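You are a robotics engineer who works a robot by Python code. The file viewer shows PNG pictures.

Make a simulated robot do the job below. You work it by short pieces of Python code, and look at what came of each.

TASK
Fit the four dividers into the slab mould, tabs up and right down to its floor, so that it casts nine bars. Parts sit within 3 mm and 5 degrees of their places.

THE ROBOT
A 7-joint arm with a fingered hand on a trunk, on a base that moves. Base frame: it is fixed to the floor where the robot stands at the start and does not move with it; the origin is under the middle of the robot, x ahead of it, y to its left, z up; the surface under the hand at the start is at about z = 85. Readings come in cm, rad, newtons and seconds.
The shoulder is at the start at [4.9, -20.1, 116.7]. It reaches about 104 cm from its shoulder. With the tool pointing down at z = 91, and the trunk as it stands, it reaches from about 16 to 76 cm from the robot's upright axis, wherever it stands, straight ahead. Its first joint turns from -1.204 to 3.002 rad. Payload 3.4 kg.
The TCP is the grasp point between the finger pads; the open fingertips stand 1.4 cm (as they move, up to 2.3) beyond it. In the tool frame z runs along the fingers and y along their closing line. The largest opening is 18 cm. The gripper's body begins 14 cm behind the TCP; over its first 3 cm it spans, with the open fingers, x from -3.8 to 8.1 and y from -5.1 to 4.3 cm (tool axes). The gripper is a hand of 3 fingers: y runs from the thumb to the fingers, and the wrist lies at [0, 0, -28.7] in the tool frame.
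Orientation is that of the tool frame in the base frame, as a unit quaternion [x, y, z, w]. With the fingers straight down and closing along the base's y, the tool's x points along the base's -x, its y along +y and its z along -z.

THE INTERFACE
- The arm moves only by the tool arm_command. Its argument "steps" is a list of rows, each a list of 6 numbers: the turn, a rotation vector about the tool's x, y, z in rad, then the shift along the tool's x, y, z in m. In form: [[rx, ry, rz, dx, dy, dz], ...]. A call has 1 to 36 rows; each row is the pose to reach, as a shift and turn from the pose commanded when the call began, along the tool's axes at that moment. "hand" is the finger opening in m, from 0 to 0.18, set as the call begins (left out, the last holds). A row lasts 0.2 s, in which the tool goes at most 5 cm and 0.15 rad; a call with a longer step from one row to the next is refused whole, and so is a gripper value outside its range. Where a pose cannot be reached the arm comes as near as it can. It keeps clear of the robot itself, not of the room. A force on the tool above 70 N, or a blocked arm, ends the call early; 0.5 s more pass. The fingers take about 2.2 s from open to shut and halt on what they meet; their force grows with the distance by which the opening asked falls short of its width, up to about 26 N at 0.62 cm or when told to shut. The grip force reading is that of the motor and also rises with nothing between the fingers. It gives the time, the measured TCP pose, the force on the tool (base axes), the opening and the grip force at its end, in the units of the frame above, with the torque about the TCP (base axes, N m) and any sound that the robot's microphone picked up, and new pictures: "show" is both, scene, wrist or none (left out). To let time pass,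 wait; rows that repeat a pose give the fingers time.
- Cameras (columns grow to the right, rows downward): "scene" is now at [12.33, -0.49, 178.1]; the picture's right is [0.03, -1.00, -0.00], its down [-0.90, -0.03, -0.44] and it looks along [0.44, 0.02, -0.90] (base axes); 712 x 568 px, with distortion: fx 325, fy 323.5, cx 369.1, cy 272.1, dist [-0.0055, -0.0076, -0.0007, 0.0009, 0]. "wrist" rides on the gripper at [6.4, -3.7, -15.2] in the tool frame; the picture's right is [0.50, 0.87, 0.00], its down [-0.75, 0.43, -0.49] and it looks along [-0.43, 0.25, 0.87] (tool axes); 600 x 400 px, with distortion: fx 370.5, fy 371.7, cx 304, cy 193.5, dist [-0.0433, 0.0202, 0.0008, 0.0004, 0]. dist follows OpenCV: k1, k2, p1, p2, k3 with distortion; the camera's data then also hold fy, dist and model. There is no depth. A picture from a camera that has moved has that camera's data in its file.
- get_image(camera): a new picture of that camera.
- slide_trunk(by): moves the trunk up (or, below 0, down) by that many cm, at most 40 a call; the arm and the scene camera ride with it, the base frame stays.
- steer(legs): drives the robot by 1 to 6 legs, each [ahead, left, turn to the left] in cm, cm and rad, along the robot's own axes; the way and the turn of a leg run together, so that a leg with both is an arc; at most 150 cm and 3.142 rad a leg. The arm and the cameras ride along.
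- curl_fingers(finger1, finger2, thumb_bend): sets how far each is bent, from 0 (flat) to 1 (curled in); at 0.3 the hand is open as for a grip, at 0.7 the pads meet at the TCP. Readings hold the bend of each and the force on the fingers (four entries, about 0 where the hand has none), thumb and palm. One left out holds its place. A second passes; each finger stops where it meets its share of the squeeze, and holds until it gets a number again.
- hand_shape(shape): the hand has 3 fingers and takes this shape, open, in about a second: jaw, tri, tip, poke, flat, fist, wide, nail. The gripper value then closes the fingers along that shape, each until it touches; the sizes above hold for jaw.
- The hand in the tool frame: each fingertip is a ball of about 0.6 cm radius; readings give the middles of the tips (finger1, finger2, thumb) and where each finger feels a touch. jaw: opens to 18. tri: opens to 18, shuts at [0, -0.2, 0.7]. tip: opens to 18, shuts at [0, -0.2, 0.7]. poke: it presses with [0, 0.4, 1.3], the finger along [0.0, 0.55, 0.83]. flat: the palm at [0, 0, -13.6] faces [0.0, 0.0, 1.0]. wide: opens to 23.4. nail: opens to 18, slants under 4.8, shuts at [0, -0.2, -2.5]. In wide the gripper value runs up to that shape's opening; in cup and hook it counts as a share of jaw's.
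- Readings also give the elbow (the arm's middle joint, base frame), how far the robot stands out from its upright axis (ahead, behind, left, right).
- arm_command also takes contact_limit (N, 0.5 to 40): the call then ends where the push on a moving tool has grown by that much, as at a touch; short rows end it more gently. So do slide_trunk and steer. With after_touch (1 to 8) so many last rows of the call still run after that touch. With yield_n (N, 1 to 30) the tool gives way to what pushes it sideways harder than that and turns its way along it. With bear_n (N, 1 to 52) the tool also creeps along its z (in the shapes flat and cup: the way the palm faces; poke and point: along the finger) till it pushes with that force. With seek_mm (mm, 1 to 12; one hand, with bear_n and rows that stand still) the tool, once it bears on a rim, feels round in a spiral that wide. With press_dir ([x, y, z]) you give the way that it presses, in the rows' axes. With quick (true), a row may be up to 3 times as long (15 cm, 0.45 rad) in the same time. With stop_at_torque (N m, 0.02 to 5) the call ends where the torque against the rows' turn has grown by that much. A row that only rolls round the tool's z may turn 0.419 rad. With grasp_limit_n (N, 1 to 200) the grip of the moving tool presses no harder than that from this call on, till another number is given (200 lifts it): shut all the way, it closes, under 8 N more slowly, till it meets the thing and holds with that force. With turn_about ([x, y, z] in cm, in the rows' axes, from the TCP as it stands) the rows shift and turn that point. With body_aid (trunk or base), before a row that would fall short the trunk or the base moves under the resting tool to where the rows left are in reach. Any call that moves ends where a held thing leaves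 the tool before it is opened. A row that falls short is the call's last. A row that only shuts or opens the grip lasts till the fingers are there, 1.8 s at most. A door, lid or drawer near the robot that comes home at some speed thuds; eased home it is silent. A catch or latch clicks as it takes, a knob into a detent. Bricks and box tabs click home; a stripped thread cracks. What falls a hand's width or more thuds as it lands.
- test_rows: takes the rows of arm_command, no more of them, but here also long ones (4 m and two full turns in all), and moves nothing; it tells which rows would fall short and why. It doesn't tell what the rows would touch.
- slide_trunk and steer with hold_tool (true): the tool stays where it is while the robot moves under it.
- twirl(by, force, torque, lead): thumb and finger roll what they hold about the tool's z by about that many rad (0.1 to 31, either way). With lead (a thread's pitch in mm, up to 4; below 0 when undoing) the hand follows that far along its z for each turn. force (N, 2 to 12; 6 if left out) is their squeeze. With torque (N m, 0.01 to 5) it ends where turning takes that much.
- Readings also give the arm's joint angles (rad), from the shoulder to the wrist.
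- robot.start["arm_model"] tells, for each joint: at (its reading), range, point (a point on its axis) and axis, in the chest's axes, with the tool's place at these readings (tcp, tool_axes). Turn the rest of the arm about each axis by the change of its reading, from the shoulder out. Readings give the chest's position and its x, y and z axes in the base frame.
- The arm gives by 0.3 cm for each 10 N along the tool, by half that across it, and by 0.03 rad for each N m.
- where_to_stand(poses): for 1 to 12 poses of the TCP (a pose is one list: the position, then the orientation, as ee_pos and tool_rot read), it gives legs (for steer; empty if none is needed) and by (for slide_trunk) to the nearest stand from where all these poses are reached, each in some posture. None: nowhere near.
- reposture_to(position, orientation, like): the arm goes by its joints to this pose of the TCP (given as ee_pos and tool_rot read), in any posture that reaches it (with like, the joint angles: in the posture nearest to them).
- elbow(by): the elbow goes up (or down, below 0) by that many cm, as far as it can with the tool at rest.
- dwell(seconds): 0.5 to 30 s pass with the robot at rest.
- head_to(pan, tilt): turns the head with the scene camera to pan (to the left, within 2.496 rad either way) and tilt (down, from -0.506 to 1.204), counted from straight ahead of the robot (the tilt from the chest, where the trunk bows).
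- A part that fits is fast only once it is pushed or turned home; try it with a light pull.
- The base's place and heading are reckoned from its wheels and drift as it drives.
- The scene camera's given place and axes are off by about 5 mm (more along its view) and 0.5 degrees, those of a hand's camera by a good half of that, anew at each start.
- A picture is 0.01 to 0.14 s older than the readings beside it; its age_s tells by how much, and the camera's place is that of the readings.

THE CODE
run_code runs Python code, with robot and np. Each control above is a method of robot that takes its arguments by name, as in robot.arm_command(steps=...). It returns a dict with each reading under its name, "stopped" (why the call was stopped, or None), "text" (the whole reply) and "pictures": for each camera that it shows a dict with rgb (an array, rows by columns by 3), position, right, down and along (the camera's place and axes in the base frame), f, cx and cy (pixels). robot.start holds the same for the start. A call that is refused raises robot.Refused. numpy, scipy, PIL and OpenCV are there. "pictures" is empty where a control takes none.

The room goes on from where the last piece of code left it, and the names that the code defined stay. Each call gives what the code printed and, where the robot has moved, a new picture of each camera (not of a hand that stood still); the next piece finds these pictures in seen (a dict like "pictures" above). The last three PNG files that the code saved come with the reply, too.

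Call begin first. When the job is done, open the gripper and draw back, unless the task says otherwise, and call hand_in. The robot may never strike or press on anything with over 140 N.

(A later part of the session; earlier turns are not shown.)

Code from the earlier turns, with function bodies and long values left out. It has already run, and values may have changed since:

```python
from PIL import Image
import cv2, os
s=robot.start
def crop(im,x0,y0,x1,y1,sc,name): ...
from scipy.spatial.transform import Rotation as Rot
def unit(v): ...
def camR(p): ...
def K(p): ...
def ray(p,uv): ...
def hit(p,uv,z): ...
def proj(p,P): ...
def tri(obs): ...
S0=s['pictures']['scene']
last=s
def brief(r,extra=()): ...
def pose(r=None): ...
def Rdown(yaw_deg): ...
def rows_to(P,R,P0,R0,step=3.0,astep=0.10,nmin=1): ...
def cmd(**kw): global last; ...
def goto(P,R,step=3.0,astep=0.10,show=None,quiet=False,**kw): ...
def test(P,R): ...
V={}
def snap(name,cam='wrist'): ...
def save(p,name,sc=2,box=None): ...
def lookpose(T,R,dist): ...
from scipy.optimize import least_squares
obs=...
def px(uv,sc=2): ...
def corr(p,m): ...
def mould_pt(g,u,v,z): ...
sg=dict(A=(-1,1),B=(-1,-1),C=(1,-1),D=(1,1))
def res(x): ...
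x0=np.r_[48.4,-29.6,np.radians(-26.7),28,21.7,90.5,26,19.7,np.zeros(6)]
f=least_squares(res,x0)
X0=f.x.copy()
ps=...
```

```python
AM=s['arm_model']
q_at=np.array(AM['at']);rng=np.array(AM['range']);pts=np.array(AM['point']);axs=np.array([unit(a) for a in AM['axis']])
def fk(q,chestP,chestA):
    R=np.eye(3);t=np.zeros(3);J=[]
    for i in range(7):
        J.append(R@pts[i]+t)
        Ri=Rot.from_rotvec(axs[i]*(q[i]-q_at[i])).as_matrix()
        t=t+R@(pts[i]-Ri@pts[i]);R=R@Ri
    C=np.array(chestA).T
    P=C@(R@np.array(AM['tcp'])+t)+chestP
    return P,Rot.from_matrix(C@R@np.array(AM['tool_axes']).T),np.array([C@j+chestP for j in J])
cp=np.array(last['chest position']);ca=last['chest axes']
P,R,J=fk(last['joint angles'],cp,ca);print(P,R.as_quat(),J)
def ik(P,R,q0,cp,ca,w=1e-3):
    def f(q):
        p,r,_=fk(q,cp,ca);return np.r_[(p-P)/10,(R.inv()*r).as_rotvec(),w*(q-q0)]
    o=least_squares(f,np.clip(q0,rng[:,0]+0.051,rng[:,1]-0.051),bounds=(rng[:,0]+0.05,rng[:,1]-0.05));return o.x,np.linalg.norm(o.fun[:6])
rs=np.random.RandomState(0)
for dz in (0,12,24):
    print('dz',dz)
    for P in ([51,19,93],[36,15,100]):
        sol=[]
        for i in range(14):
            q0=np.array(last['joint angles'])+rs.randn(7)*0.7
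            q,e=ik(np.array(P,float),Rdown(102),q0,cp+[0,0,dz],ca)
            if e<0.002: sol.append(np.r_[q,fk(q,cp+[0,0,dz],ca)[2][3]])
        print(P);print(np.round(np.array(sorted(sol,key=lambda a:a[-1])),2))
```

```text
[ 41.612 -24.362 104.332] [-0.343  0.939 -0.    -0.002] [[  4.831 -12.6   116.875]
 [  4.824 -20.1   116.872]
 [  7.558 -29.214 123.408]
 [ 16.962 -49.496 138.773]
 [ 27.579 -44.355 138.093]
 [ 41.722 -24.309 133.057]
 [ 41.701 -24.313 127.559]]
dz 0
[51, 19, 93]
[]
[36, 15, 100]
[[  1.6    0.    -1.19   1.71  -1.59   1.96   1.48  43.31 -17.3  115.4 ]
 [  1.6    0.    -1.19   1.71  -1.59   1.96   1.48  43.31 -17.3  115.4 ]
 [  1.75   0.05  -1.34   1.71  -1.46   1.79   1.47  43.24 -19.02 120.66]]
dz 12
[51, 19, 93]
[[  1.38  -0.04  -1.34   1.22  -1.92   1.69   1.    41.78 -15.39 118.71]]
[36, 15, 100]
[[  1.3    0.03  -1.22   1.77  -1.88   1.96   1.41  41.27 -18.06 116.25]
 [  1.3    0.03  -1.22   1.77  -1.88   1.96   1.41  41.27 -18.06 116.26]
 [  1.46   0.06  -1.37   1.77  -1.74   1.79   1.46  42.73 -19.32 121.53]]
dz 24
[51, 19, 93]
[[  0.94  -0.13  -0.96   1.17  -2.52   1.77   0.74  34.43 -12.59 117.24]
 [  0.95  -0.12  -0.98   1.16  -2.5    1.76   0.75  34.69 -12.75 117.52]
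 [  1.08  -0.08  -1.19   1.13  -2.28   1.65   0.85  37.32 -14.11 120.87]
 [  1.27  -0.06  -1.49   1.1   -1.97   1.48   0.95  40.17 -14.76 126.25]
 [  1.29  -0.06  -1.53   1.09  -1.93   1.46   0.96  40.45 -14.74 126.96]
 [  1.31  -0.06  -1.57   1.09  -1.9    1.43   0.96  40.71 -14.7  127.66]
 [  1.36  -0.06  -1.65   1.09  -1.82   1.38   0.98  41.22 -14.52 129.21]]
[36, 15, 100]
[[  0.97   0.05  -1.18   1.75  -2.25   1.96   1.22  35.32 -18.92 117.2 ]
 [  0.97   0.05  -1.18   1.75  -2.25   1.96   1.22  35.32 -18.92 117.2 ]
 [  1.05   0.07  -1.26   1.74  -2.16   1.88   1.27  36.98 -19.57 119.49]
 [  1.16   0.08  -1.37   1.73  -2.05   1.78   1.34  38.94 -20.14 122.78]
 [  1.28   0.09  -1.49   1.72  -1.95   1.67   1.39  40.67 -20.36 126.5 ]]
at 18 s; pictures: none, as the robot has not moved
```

```python
def margin(q): return np.min(np.minimum(q-rng[:,0],rng[:,1]-q))
for dz in (10,18,25):
    print('dz',dz)
    q=np.array([1.3,0,-1.5,1.3,-1.9,1.5,1.0])
    for P,y in (([51,19,93],102),([51,19,102],102),([36,15,102],102),([36,15,92],102),([42,0,102],115),([45,-15,102],130),([48,-29,100],152),([48,-29,91],152),([48,-29,100],100),([48,-29,92],62)):
        q,e=ik(np.array(P,float),Rdown(y),q,cp+[0,0,dz],ca)
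        print(P,y,np.round(q,2),round(e,4),round(margin(q),2),np.round(fk(q,cp+[0,0,dz],ca)[2][3]))
```

```text
dz 10
[51, 19, 93] 102 [ 1.46 -0.03 -1.41  1.22 -1.82  1.65  1.02] 0.0 0.35 [ 42. -16. 120.]
[51, 19, 102] 102 [ 1.58 -0.05 -1.33  1.22 -1.74  1.77  1.03] 0.0 0.24 [ 43. -15. 124.]
[36, 15, 102] 102 [ 1.52  0.05 -1.33  1.76 -1.67  1.82  1.47] 0.0 0.18 [ 43. -19. 122.]
[36, 15, 92] 102 [ 1.4   0.08 -1.47  1.76 -1.82  1.7   1.44] 0.0 0.31 [ 42. -20. 117.]
[42, 0, 102] 115 [ 1.52  0.47 -1.3   1.92 -1.63  1.81  0.99] 0.0 0.2 [ 40. -35. 122.]
[45, -15, 102] 130 [ 1.49  0.86 -1.25  1.97 -1.6   1.79  0.39] 0.0 0.22 [ 32. -47. 123.]
[48, -29, 100] 152 [ 1.44  1.15 -1.24  1.86 -1.62  1.71 -0.39] 0.0 0.29 [ 23. -54. 124.]
[48, -29, 91] 152 [ 1.31  1.15 -1.31  1.84 -1.73  1.54 -0.4 ] 0.0 0.46 [ 23. -54. 121.]
[48, -29, 100] 100 [ 1.44  1.15 -1.24  1.86 -1.62  1.72  0.51] 0.0 0.29 [ 23. -54. 124.]
[48, -29, 92] 62 [ 1.3   1.15 -1.28  1.85 -1.72  1.57  1.17] 0.0 0.43 [ 22. -54. 121.]
dz 18
[51, 19, 93] 102 [ 1.36 -0.04 -1.48  1.17 -1.89  1.55  0.99] 0.0 0.36 [ 41. -15. 124.]
[51, 19, 102] 102 [ 1.47 -0.03 -1.4   1.23 -1.81  1.67  1.02] 0.0 0.34 [ 43. -16. 128.]
[36, 15, 102] 102 [ 1.41  0.07 -1.43  1.76 -1.8   1.73  1.44] 0.0 0.27 [ 42. -20. 126.]
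[36, 15, 92] 102 [ 1.29  0.09 -1.56  1.7  -1.94  1.6   1.39] 0.0 0.41 [ 41. -20. 121.]
[42, 0, 102] 115 [ 1.44  0.49 -1.42  1.92 -1.74  1.68  0.97] 0.0 0.33 [ 39. -35. 127.]
[45, -15, 102] 130 [ 1.44  0.88 -1.4   1.97 -1.71  1.62  0.38] 0.0 0.38 [ 31. -48. 129.]
[48, -29, 100] 152 [ 1.41  1.16 -1.41  1.85 -1.69  1.53 -0.4 ] 0.0 0.48 [ 23. -54. 131.]
[48, -29, 91] 152 [ 1.28  1.12 -1.47  1.78 -1.79  1.36 -0.41] 0.0 0.64 [ 23. -53. 128.]
[48, -29, 100] 100 [ 1.39  1.16 -1.38  1.85 -1.7   1.54  0.51] 0.0 0.47 [ 23. -54. 130.]
[48, -29, 92] 62 [ 1.25  1.12 -1.41  1.79 -1.79  1.4   1.16] 0.0 0.61 [ 23. -53. 127.]
dz 25
[51, 19, 93] 102 [ 1.27 -0.06 -1.53  1.08 -1.95  1.45  0.95] 0.0 0.34 [ 40. -15. 127.]
[51, 19, 102] 102 [ 1.38 -0.04 -1.46  1.19 -1.88  1.57  1.  ] 0.0 0.36 [ 42. -16. 132.]
[36, 15, 102] 102 [ 1.32  0.09 -1.51  1.73 -1.91  1.65  1.41] 0.0 0.36 [ 41. -20. 129.]
[36, 15, 92] 102 [ 1.2   0.09 -1.62  1.62 -2.04  1.51  1.35] 0.0 0.49 [ 39. -20. 124.]
[42, 0, 102] 115 [ 1.37  0.49 -1.52  1.88 -1.84  1.56  0.94] 0.0 0.44 [ 39. -36. 132.]
[45, -15, 102] 130 [ 1.39  0.88 -1.52  1.93 -1.79  1.48  0.37] 0.0 0.53 [ 31. -48. 135.]
[48, -29, 100] 152 [ 1.37  1.13 -1.54  1.8  -1.75  1.37 -0.4 ] 0.0 0.64 [ 23. -54. 136.]
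[48, -29, 91] 152 [ 1.24  1.07 -1.59  1.68 -1.83  1.21 -0.41] 0.0 0.8 [ 24. -52. 133.]
[48, -29, 100] 100 [ 1.34  1.13 -1.5   1.8  -1.76  1.38  0.5 ] 0.0 0.62 [ 23. -54. 136.]
[48, -29, 92] 62 [ 1.2   1.08 -1.51  1.7  -1.84  1.26  1.15] 0.0 0.75 [ 24. -52. 133.]
at 18 s; pictures: none, as the robot has not moved
```

```python
goto([36,-38,104],Rdown(60))
last=robot.slide_trunk(by=18);brief(last,['joint angles','elbow','chest position','chest axes','robot x, y, heading'])
cp=np.array(last['chest position']);ca=last['chest axes']
q0=np.array(last['joint angles'])
Pt=np.array([36,-38,114.]);Rt=Rdown(60)
q1,e=ik(Pt,Rt,np.array([1.39,1.3,-1.38,1.85,-1.7,1.54,0.9]),cp,ca);print(q1,e)
for t in np.linspace(0,1,9):
    P,R,J=fk(q0+(q1-q0)*t,cp,ca);print(round(t,2),P,R.apply([0,0,1]),J[3],J[5])
```

```text
stopped=None | time=19.9 | ee_pos=[36.15, -37.67, 104.08] | tool_rot=[-0.497, 0.868, 0.001, -0.001] | contact_force=[0.4, -0.6, -0.1] | wrist_torque=[0.01, -0.02, -0.02] | finger_gap=18.0 | gripper_force=0.1
stopped=None | time=22.7 | ee_pos=[36.08, -38.0, 121.91] | tool_rot=[-0.497, 0.868, 0.0, 0.003] | contact_force=[0.0, 0.1, 0.3] | wrist_torque=[0.05, 0.01, 0.0] | finger_gap=18.0 | gripper_force=0.1 | joint angles=[0.038, 2.009, 0.096, 1.983, -1.124, 1.508, 0.942] | elbow=[4.63, -54.86, 151.67] | chest position=[0.28, -0.69, 134.91] | chest axes=[[1.0, 0.0001, -0.0055], [0.0, 1.0, 0.0056], [0.0055, -0.0056, 1.0]] | robot x, y, heading=[0.25, -0.09, -0.002]
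[ 1.502  1.502 -1.279  2.023 -1.479  1.771  1.052] 2.405352820153505e-07
0.0 [ 35.844 -37.463 122.144] [ 0.006 -0.003 -1.   ] [  4.583 -55.061 151.563] [ 35.649 -37.394 150.869]
0.12 [ 34.539 -39.912 121.282] [ 0.016  0.014 -1.   ] [  2.097 -56.239 149.081] [ 34.073 -40.314 150.001]
0.25 [ 33.531 -41.33  119.97 ] [ 0.02   0.037 -0.999] [  0.523 -57.206 146.237] [ 32.948 -42.408 148.669]
0.38 [ 32.965 -41.831 118.43 ] [ 0.02   0.062 -0.998] [ -0.098 -57.954 143.297] [ 32.391 -43.615 147.094]
0.5 [ 32.882 -41.594 116.895] [ 0.016  0.081 -0.997] [  0.199 -58.481 140.527] [ 32.422 -43.929 145.522]
0.62 [ 33.24  -40.843 115.565] [ 0.009  0.089 -0.996] [  1.313 -58.79  138.17 ] [ 32.963 -43.402 144.175]
0.75 [ 33.949 -39.827 114.585] [ 0.003  0.08  -0.997] [  3.082 -58.888 136.433] [ 33.864 -42.135 143.217]
0.88 [ 34.902 -38.8   114.046] [-0.002  0.051 -0.999] [  5.296 -58.787 135.466] [ 34.935 -40.276 142.733]
1.0 [ 36. -38. 114.] [-0.  0. -1.] [  7.715 -58.503 135.362] [ 35.989 -38.007 142.725]
at 23 s; pictures: scene, wrist
```

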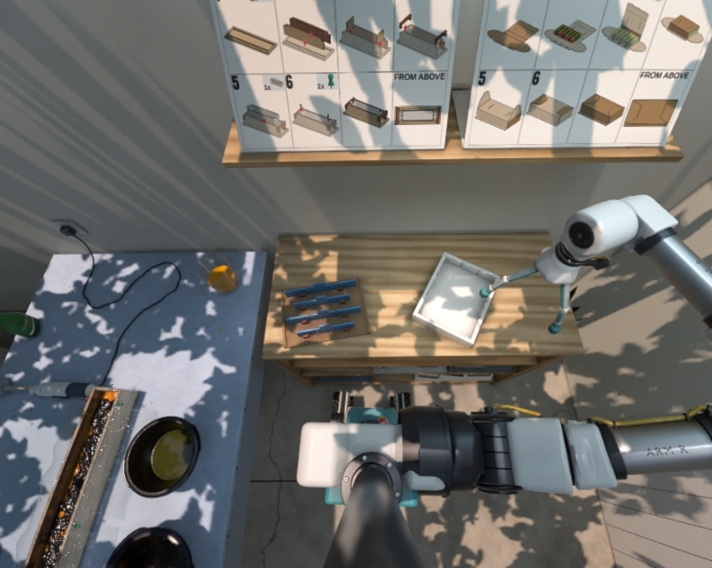

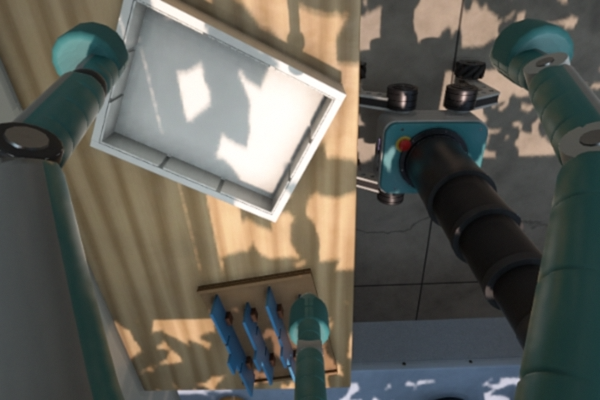

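```python
V['S2']=seen['scene']
print(tri([(S0,(163,112)),(V['S2'],(221,161))]))
last=robot.reposture_to(position=[float(x) for x in Pt],orientation=[float(x) for x in Rt.as_quat()],like=[float(x) for x in q1]);brief(last,['joint angles','elbow'])
goto([42,-22,106],Rdown(90));print(last['joint angles'],last['elbow'])
for P in ([43,17,104],[51,19,92],[36,15,92],[36,15,100]):
    print(P); test(P,Rdown(102))
```

```text
(array([ 55.384,  32.971, 144.7  ]), [array([-0.4,  0.4]), array([ 0.3, -0.3])])
stopped=None | time=26.2 | ee_pos=[36.09, -38.03, 113.9] | tool_rot=[-0.498, 0.867, 0.002, -0.001] | contact_force=[-0.5, -0.1, 0.3] | wrist_torque=[-0.02, -0.01, 0.0] | finger_gap=18.0 | gripper_force=0.0 | joint angles=[1.016, 1.484, -0.789, 2.04, -1.51, 1.798, 1.073] | elbow=[7.88, -58.22, 134.9]
stopped=None | time=28.1 | ee_pos=[41.63, -22.23, 105.75] | tool_rot=[0.707, -0.707, 0.002, 0.0] | contact_force=[-1.2, 0.2, 0.9] | wrist_torque=[0.01, -0.02, -0.01] | finger_gap=18.0 | gripper_force=0.0
[1.093, 1.007, -1.005, 2.019, -1.744, 1.815, 0.918] [23.43, -51.22, 126.92]
[43, 17, 104]
every row is in reach
fingertips at the last pose, as now bent (base frame): [[40.1, 8.1, 103.6], [36.6, 24.4, 103.6], [52.5, 19.3, 103.7]]
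[51, 19, 92]
every row is in reach
fingertips at the last pose, as now bent (base frame): [[48.1, 10.2, 91.6], [44.6, 26.4, 91.7], [60.4, 21.4, 91.7]]
[36, 15, 92]
every row is in reach
fingertips at the last pose, as now bent (base frame): [[33.2, 6.1, 91.6], [29.6, 22.3, 91.6], [45.5, 17.3, 91.6]]
[36, 15, 100]
every row is in reach
fingertips at the last pose, as now bent (base frame): [[33.1, 6.1, 99.6], [29.6, 22.3, 99.6], [45.5, 17.3, 99.6]]
at 28 s; pictures: scene, wrist
```

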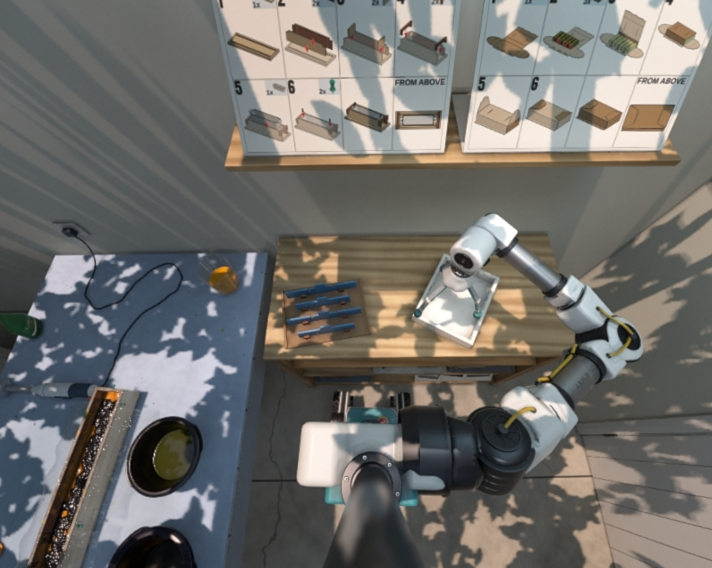

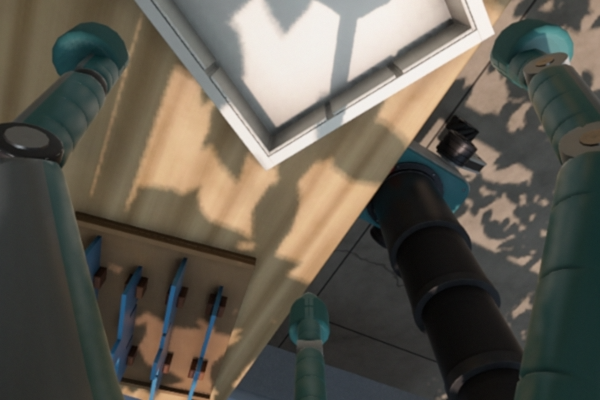

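```python
goto([41,0,102],Rdown(70))
for nm,yaw,TT,dist in (('r0',15,[44,17,87],33),('r1',60,[44,17,87],33),('r2',115,[42,17,87],33)):
    R=Rdown(yaw);P=lookpose(TT,R,dist);print(P)
    goto(P,R); robot.dwell(seconds=0.5); p=snap(nm); save(p,nm+'.png')
    print(last['joint angles'],last['elbow'],last['chest position'])
```

```text
stopped=None | time=30.3 | ee_pos=[41.28, 0.1, 102.64] | tool_rot=[-0.575, 0.818, -0.002, -0.002] | contact_force=[-0.6, 0.3, -0.3] | wrist_torque=[-0.01, 0.04, 0.0] | finger_gap=18.0 | gripper_force=0.0
[ 37.678  10.614 100.448]
stopped=None | time=32.8 | ee_pos=[37.53, 10.72, 100.07] | tool_rot=[-0.131, 0.991, 0.001, 0.001] | contact_force=[-0.2, 0.2, 0.1] | wrist_torque=[0.01, 0.0, -0.01] | finger_gap=18.0 | gripper_force=0.0
[1.21, 0.188, -1.351, 1.761, -1.904, 1.773, 2.805] [38.01, -24.3, 122.95] [0.49, -0.22, 135.73]
[ 44.045   8.014 100.448]
stopped=None | time=35.5 | ee_pos=[44.04, 8.09, 100.52] | tool_rot=[-0.501, 0.865, 0.003, 0.002] | contact_force=[0.9, 0.1, 0.0] | wrist_torque=[0.01, -0.04, -0.01] | finger_gap=18.0 | gripper_force=0.1
[1.295, 0.264, -1.389, 1.642, -1.836, 1.686, 1.861] [38.88, -27.04, 126.0] [0.52, -0.27, 135.73]
[ 49.387  11.883 100.448]
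stopped=None | time=38.6 | ee_pos=[49.42, 11.81, 100.48] | tool_rot=[0.842, -0.539, 0.0, 0.001] | contact_force=[0.0, -0.1, 0.5] | wrist_torque=[-0.01, -0.01, 0.01] | finger_gap=18.0 | gripper_force=0.0
[1.37, 0.141, -1.45, 1.375, -1.791, 1.62, 0.784] [40.15, -22.51, 128.6] [0.53, -0.25, 135.87]
at 39 s; pictures: scene, wrist, r0.png, r1.png, r2.png
```

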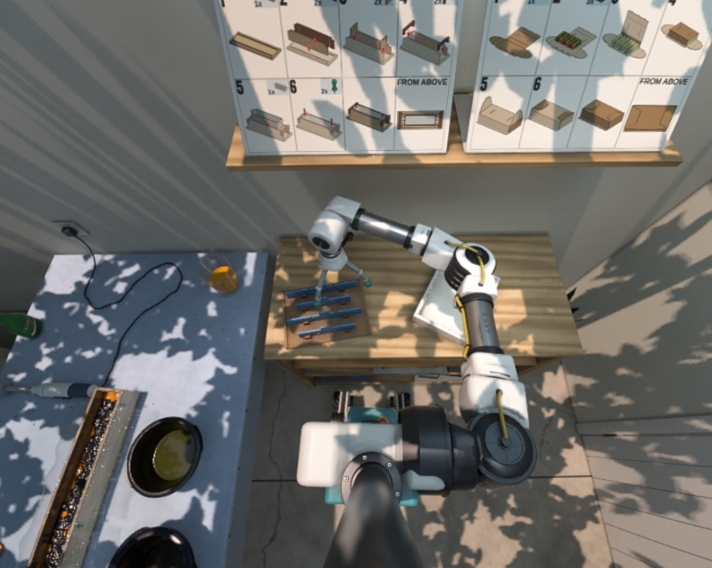

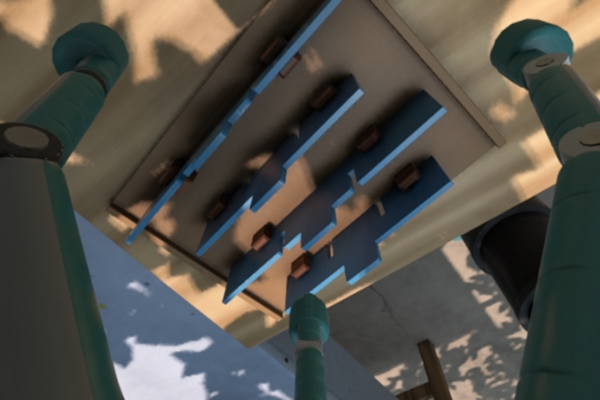

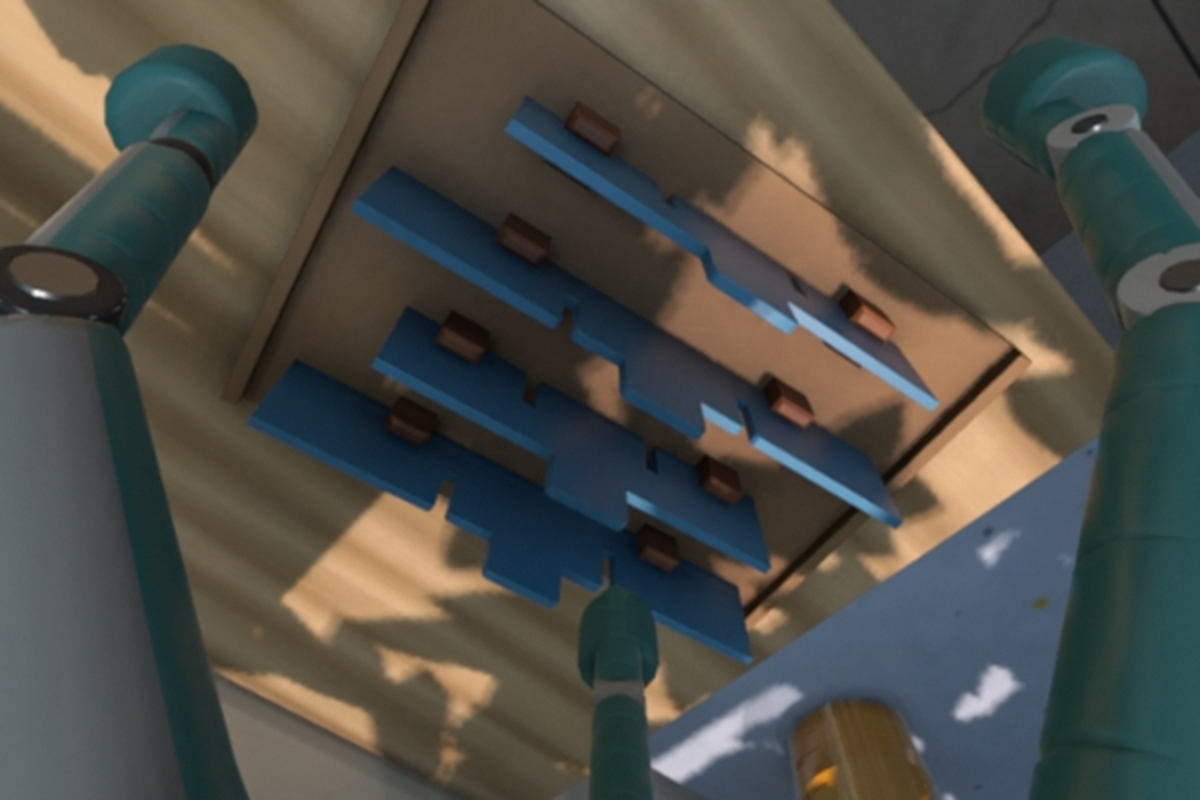

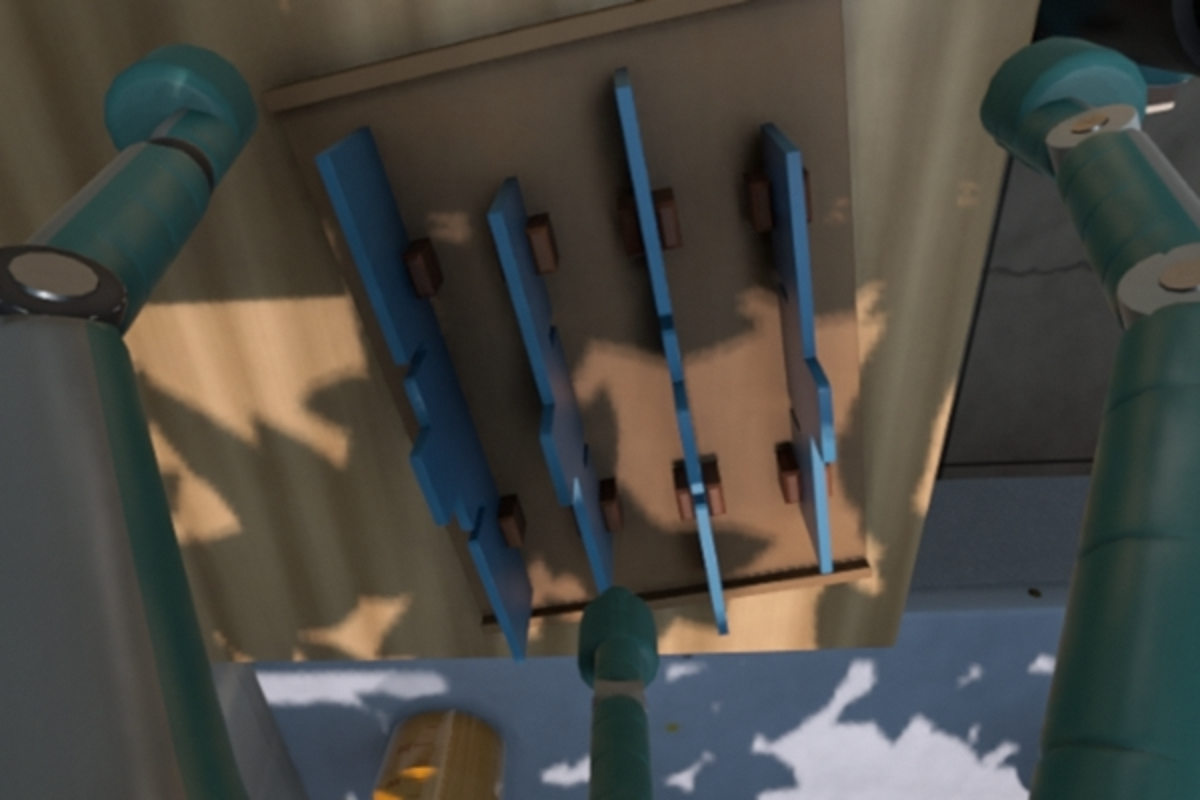

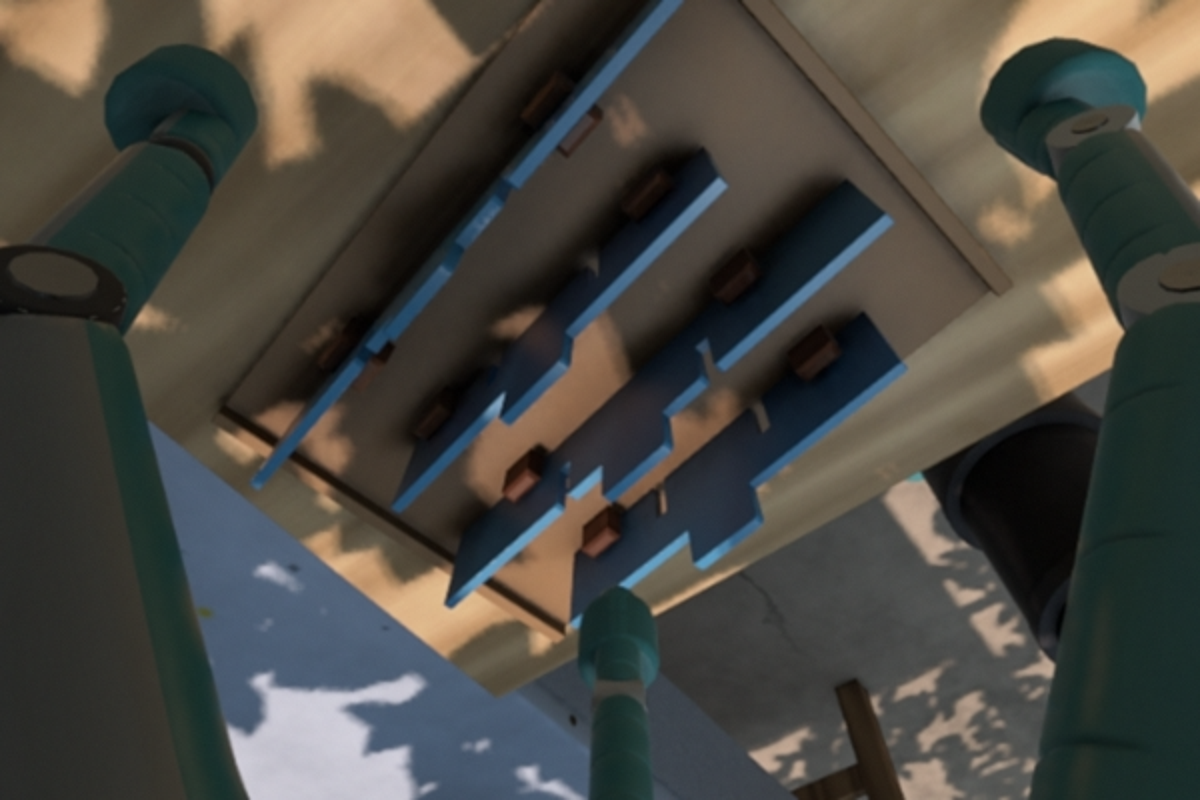

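```python
M=X0[8:14].copy()
ro={'r0':dict(S1R=(510,128),S1L=(935,405),L1R=(356,208),L1L=(898,522),S2R=(376,364),S2L=(766,569),L2R=(252,420),L2L=(750,659),
 S1r=(711,277),S1l=(792,328),L1r=(623,394),L1l=(701,434),S2r=(547,491),S2l=(622,527),L2r=(485,570),L2l=(556,604),S1b=(529,96),L1b=(393,167),S2b=(409,307),L2b=(297,360)),
'r1':dict(S1R=(794,153),S1L=(826,571),L1R=(623,87),L1L=(724,633),S2R=(494,213),L2R=(323,158),L2L=(520,658),S1r=(824,390),S1l=(829,461),L1r=(682,408),L1l=(698,487),S2r=(545,434),S2l=(565,503),L2r=(416,456),L2l=(442,524),S1b=(773,123),L1b=(627,68),S2b=(516,177),L2b=(368,126)),
'r2':dict(S1R=(904,368),L1R=(888,220),L1L=(450,604),S2R=(722,185),S2L=(397,509),L2L=(257,486),S1r=(759,520),S1l=(700,567),L1r=(668,451),L1l=(611,498),S2r=(566,365),S2l=(506,420))}
RP={}
for d in ('S1','L1','S2','L2'):
    for e in 'RLrlb':
        c=d+e
        X,er=tri([(corr(V[k],M),px(o[c])) for k,o in ro.items() if c in o]);RP[c]=X; print(c,X,np.array(er).tolist())
    v=RP[d+'L']-RP[d+'R'];print(d,'len',np.linalg.norm(v),'ang',np.degrees(np.arctan2(v[1],v[0])),'mid',(RP[d+'L']+RP[d+'R'])/2,'tab',(RP[d+'l']+RP[d+'r'])/2,np.linalg.norm(RP[d+'l']-RP[d+'r']))
```

```text
S1R [37.955  6.387 90.816] [[-1.1, -0.4], [1.0, 0.6], [-0.7, -0.3]]
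S1L [34.17  25.604 90.383] [[0.3, 0.6], [0.1, -0.6]]
S1r [36.455 14.147 92.99 ] [[0.0, 1.2], [0.8, -1.3], [-0.4, 0.2]]
S1l [35.757 17.399 92.976] [[-0.7, 0.6], [1.4, -0.2], [-0.7, -0.3]]
S1b [37.714  6.4   85.436] [[-0.0, -0.1], [-0.0, 0.1]]
S1 len 19.591415337518352 ang 101.1434754620603 mid [36.063 15.995 90.6  ] tab [36.106 15.773 92.983] 3.3260243284471445
L1R [43.661  4.318 90.723] [[-1.3, -0.4], [1.3, 1.2], [-0.6, -0.7]]
L1L [38.668 29.313 90.697] [[-0.3, 1.0], [1.0, -1.2], [-0.7, 0.3]]
L1r [41.508 15.108 93.035] [[-0.5, -0.0], [1.4, 1.8], [0.3, -1.8]]
L1l [40.782 18.398 93.014] [[-0.6, 1.0], [0.9, -2.1], [-1.2, 1.2]]
L1b [43.527  4.286 85.591] [[0.1, 0.2], [0.1, -0.2]]
L1 len 25.48914798910952 ang 101.29616688483033 mid [41.165 16.815 90.71 ] tab [41.145 16.753 93.025] 3.36952112568663
S2R [48.121  8.398 90.782] [[-1.0, 0.1], [1.9, 0.9], [-0.5, -1.1]]
S2L [44.331 27.189 90.773] [[0.1, 0.2], [0.1, -0.2]]
S2r [46.592 16.08  93.056] [[-0.5, 0.4], [1.3, 0.4], [-0.3, -0.8]]
S2l [45.969 19.445 92.87 ] [[-1.1, 0.2], [1.5, -0.4], [-1.2, 0.2]]
S2b [48.101  8.471 85.364] [[0.0, 0.1], [0.0, -0.1]]
S2 len 19.17001691840346 ang 101.40290939265788 mid [46.226 17.794 90.778] tab [46.28  17.762 92.963] 3.4276809503610344
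L2R [54.027  6.411 90.373] [[0.2, 0.4], [0.2, -0.6]]
L2L [48.822 31.336 90.682] [[-0.7, 0.3], [1.5, 0.3], [-0.6, -0.9]]
L2r [51.813 17.311 92.559] [[0.2, 0.7], [0.3, -0.7]]
L2l [51.256 20.83  92.464] [[0.2, 0.7], [0.2, -0.7]]
L2b [53.915  6.342 85.362] [[0.1, 0.2], [0.1, -0.2]]
L2 len 25.464389340088903 ang 101.79497866272891 mid [51.425 18.873 90.528] tab [51.535 19.07  92.512] 3.5634850298808383
at 39 s; pictures: none, as the robot has not moved
```

```python
def hold(n=2,**kw): return cmd(steps=[[0,0,0,0,0,0]]*n,**kw)
goto([41.15,16.8,99],Rdown(101.3))
for g in (0.03,0.004):
    r=hold(10,hand=g);brief(r,['fingertips','bend']);p=snap('h%g'%g);save(p,'h%g.png'%g)
```

```text
stopped=None | time=40.4 | ee_pos=[40.96, 16.71, 99.14] | tool_rot=[0.774, -0.633, 0.001, -0.002] | contact_force=[0.2, 0.5, 0.0] | wrist_torque=[0.0, 0.02, -0.01] | finger_gap=18.0 | gripper_force=0.1
stopped=None | time=44.5 | ee_pos=[40.96, 16.69, 99.14] | tool_rot=[0.775, -0.632, 0.0, -0.001] | contact_force=[0.5, 0.1, 0.0] | wrist_torque=[0.0, 0.03, 0.0] | finger_gap=3.08 | gripper_force=0.0 | fingertips=[[1.76, 1.11, 0.71], [-1.74, 0.98, 0.7], [-0.01, -2.11, 0.71]] | bend=[0.64, 0.64, 0.63]
stopped=None | time=47.7 | ee_pos=[40.96, 16.69, 99.14] | tool_rot=[0.775, -0.632, 0.0, -0.001] | contact_force=[0.1, 0.0, 0.1] | wrist_torque=[0.0, 0.0, 0.0] | finger_gap=0.4 | gripper_force=0.0 | fingertips=[[0.66, 0.43, 0.71], [-0.67, 0.34, 0.74], [0.03, -0.78, 0.81]] | bend=[0.69, 0.69, 0.69]
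at 48 s; pictures: scene, wrist, h0.03.png, h0.004.png
```

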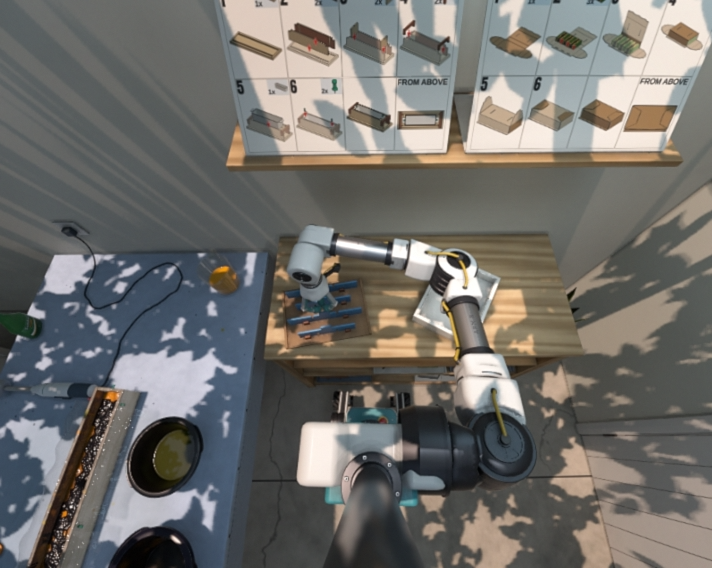

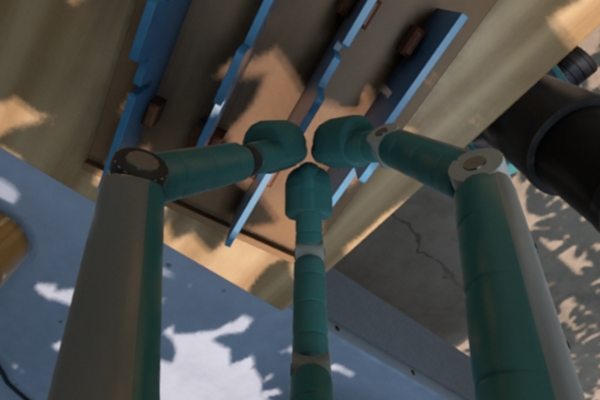

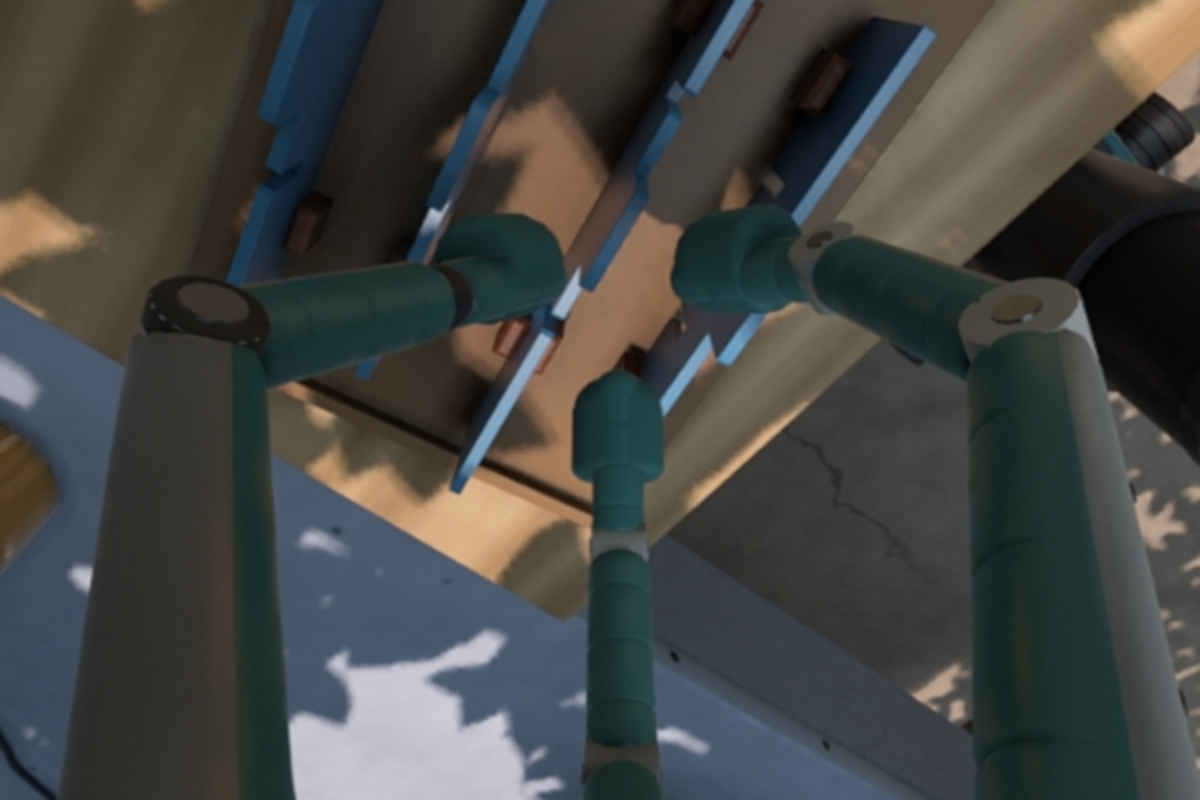

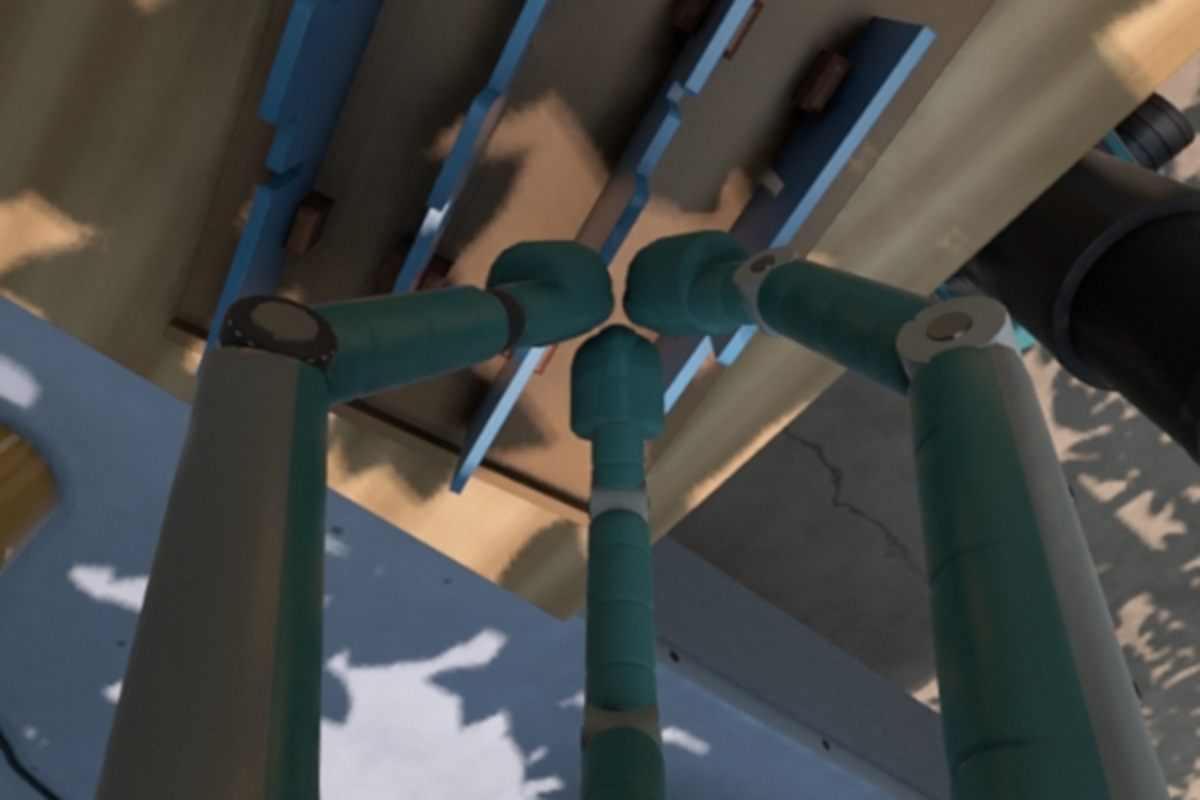

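```python
def rect(q,g,z,ur,vr,ppc=40):
    us=np.arange(ur[0],ur[1],1/ppc);vs=np.arange(vr[1],vr[0],-1/ppc)
    U,Vv=np.meshgrid(us,vs);c,s_=np.cos(g[2]),np.sin(g[2])
    P=np.stack([g[0]+c*U-s_*Vv,g[1]+s_*U+c*Vv,np.full_like(U,z)],-1).reshape(-1,3)
    uv=proj(q,P).astype(np.float32).reshape(U.shape+(2,))
    return cv2.remap(q['rgb'],uv[...,0],uv[...,1],cv2.INTER_CUBIC)
for k in ('m3','m1','m4'):
    im=rect(corr(V[k],M),X0[:3],X0[5],(-15,15),(-12,12),40)
    Image.fromarray(im).save('rect_'+k+'.png')
```

```text
at 48 s; pictures: rect_m3.png, rect_m1.png, rect_m4.png
```

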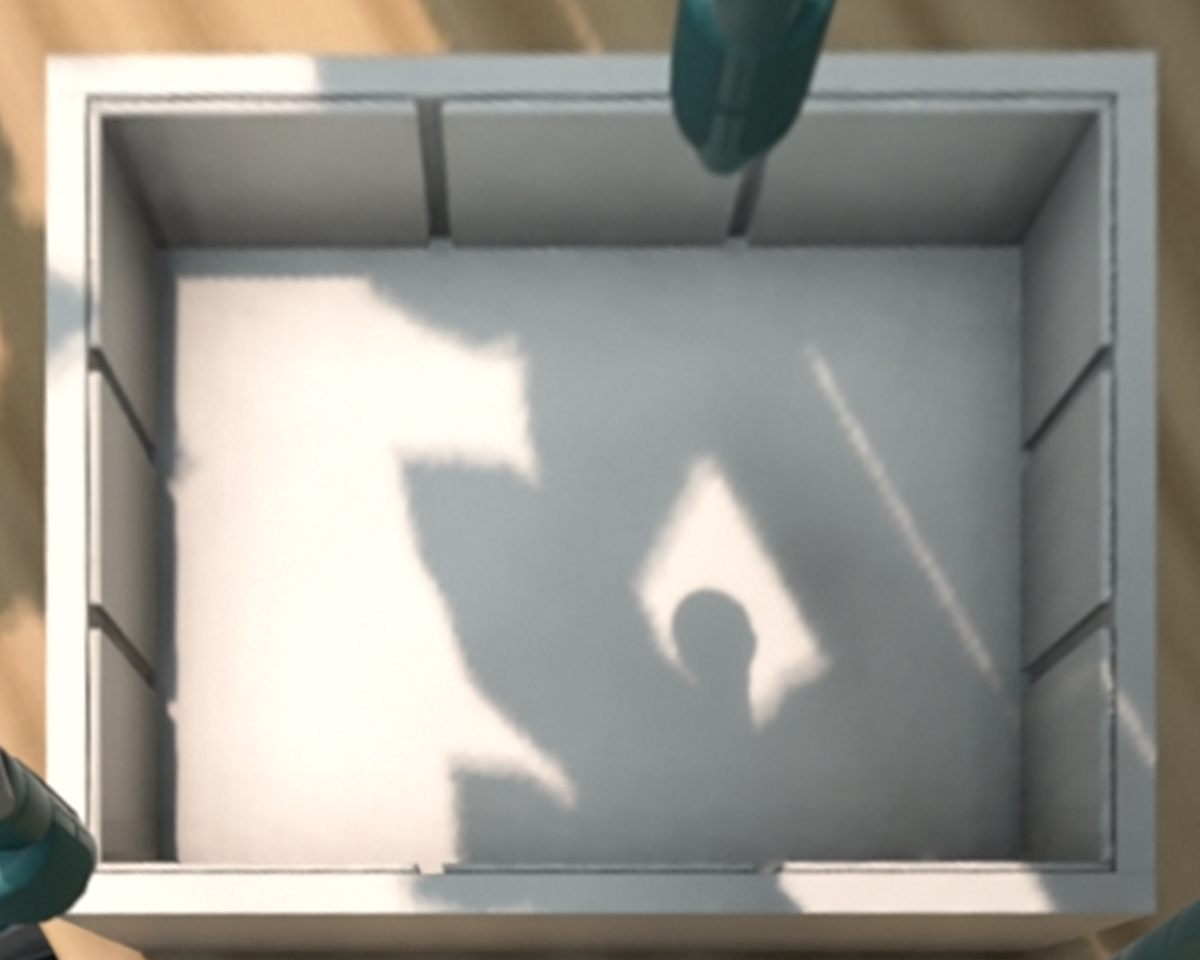

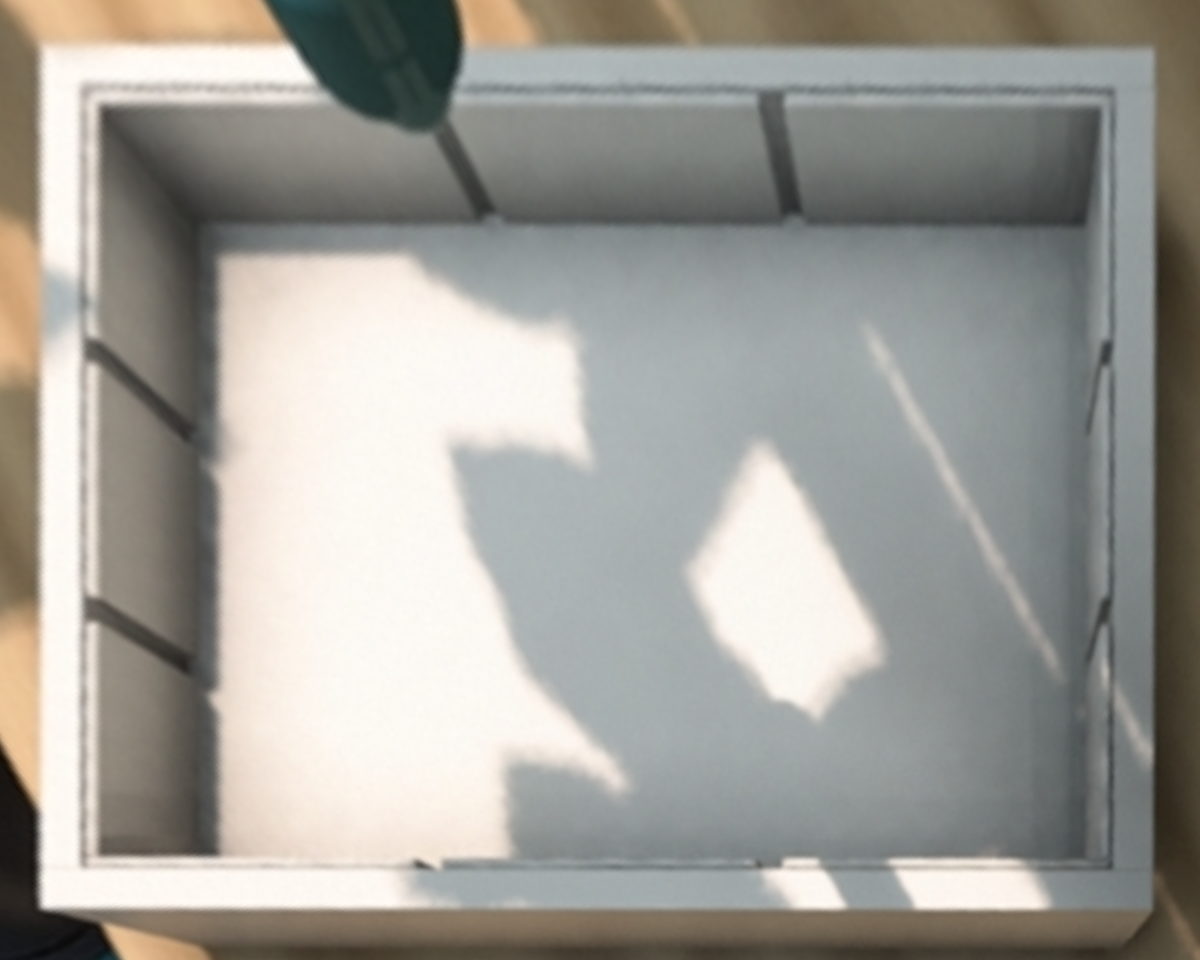

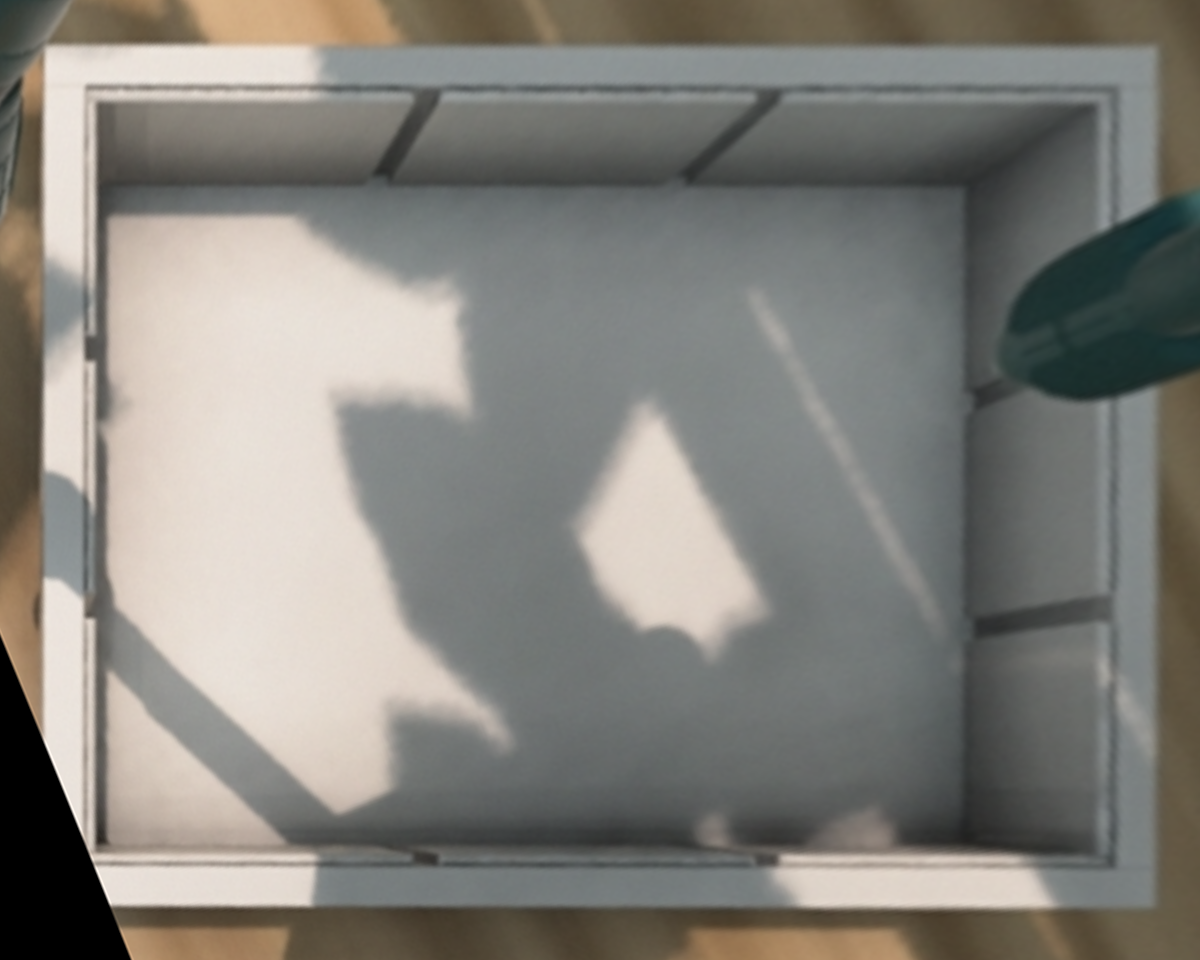

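```python
G=X0[:3].copy();ZR=X0[5]
goto([42,0,102],Rdown(115),hand=0.18)
R=Rdown(152.5)
P=mould_pt(G,0,0,101);print(P)
goto(P,R);robot.dwell(seconds=0.5);p=snap('m5');save(p,'m5.png')
print(last['joint angles'],last['elbow'])
P=mould_pt(G,-9,0,95.0);print(P)
goto(P,R);robot.dwell(seconds=0.5);p=snap('m6');save(p,'m6.png')
```

```text
stopped=None | time=49.5 | ee_pos=[42.27, -0.03, 101.75] | tool_rot=[0.842, -0.54, -0.001, 0.0] | contact_force=[-0.6, 0.3, 0.0] | wrist_torque=[-0.01, 0.02, 0.02] | finger_gap=17.23 | gripper_force=0.0
[ 48.608 -29.723 101.   ]
stopped=None | time=52.6 | ee_pos=[48.56, -29.44, 101.28] | tool_rot=[0.972, -0.236, 0.002, 0.001] | contact_force=[-0.6, -0.3, 0.2] | wrist_torque=[-0.02, 0.01, 0.01] | finger_gap=17.94 | gripper_force=0.0
[1.342, 1.1, -1.417, 1.756, -1.693, 1.539, -0.443] [21.7, -52.86, 131.77]
[ 40.625 -25.567  95.   ]
stopped=None | time=54.4 | ee_pos=[40.62, -25.46, 94.93] | tool_rot=[0.971, -0.237, 0.002, 0.001] | contact_force=[0.7, 0.5, 0.5] | wrist_torque=[-0.01, -0.04, -0.01] | finger_gap=17.94 | gripper_force=0.0
at 55 s; pictures: scene, wrist, m5.png, m6.png
```

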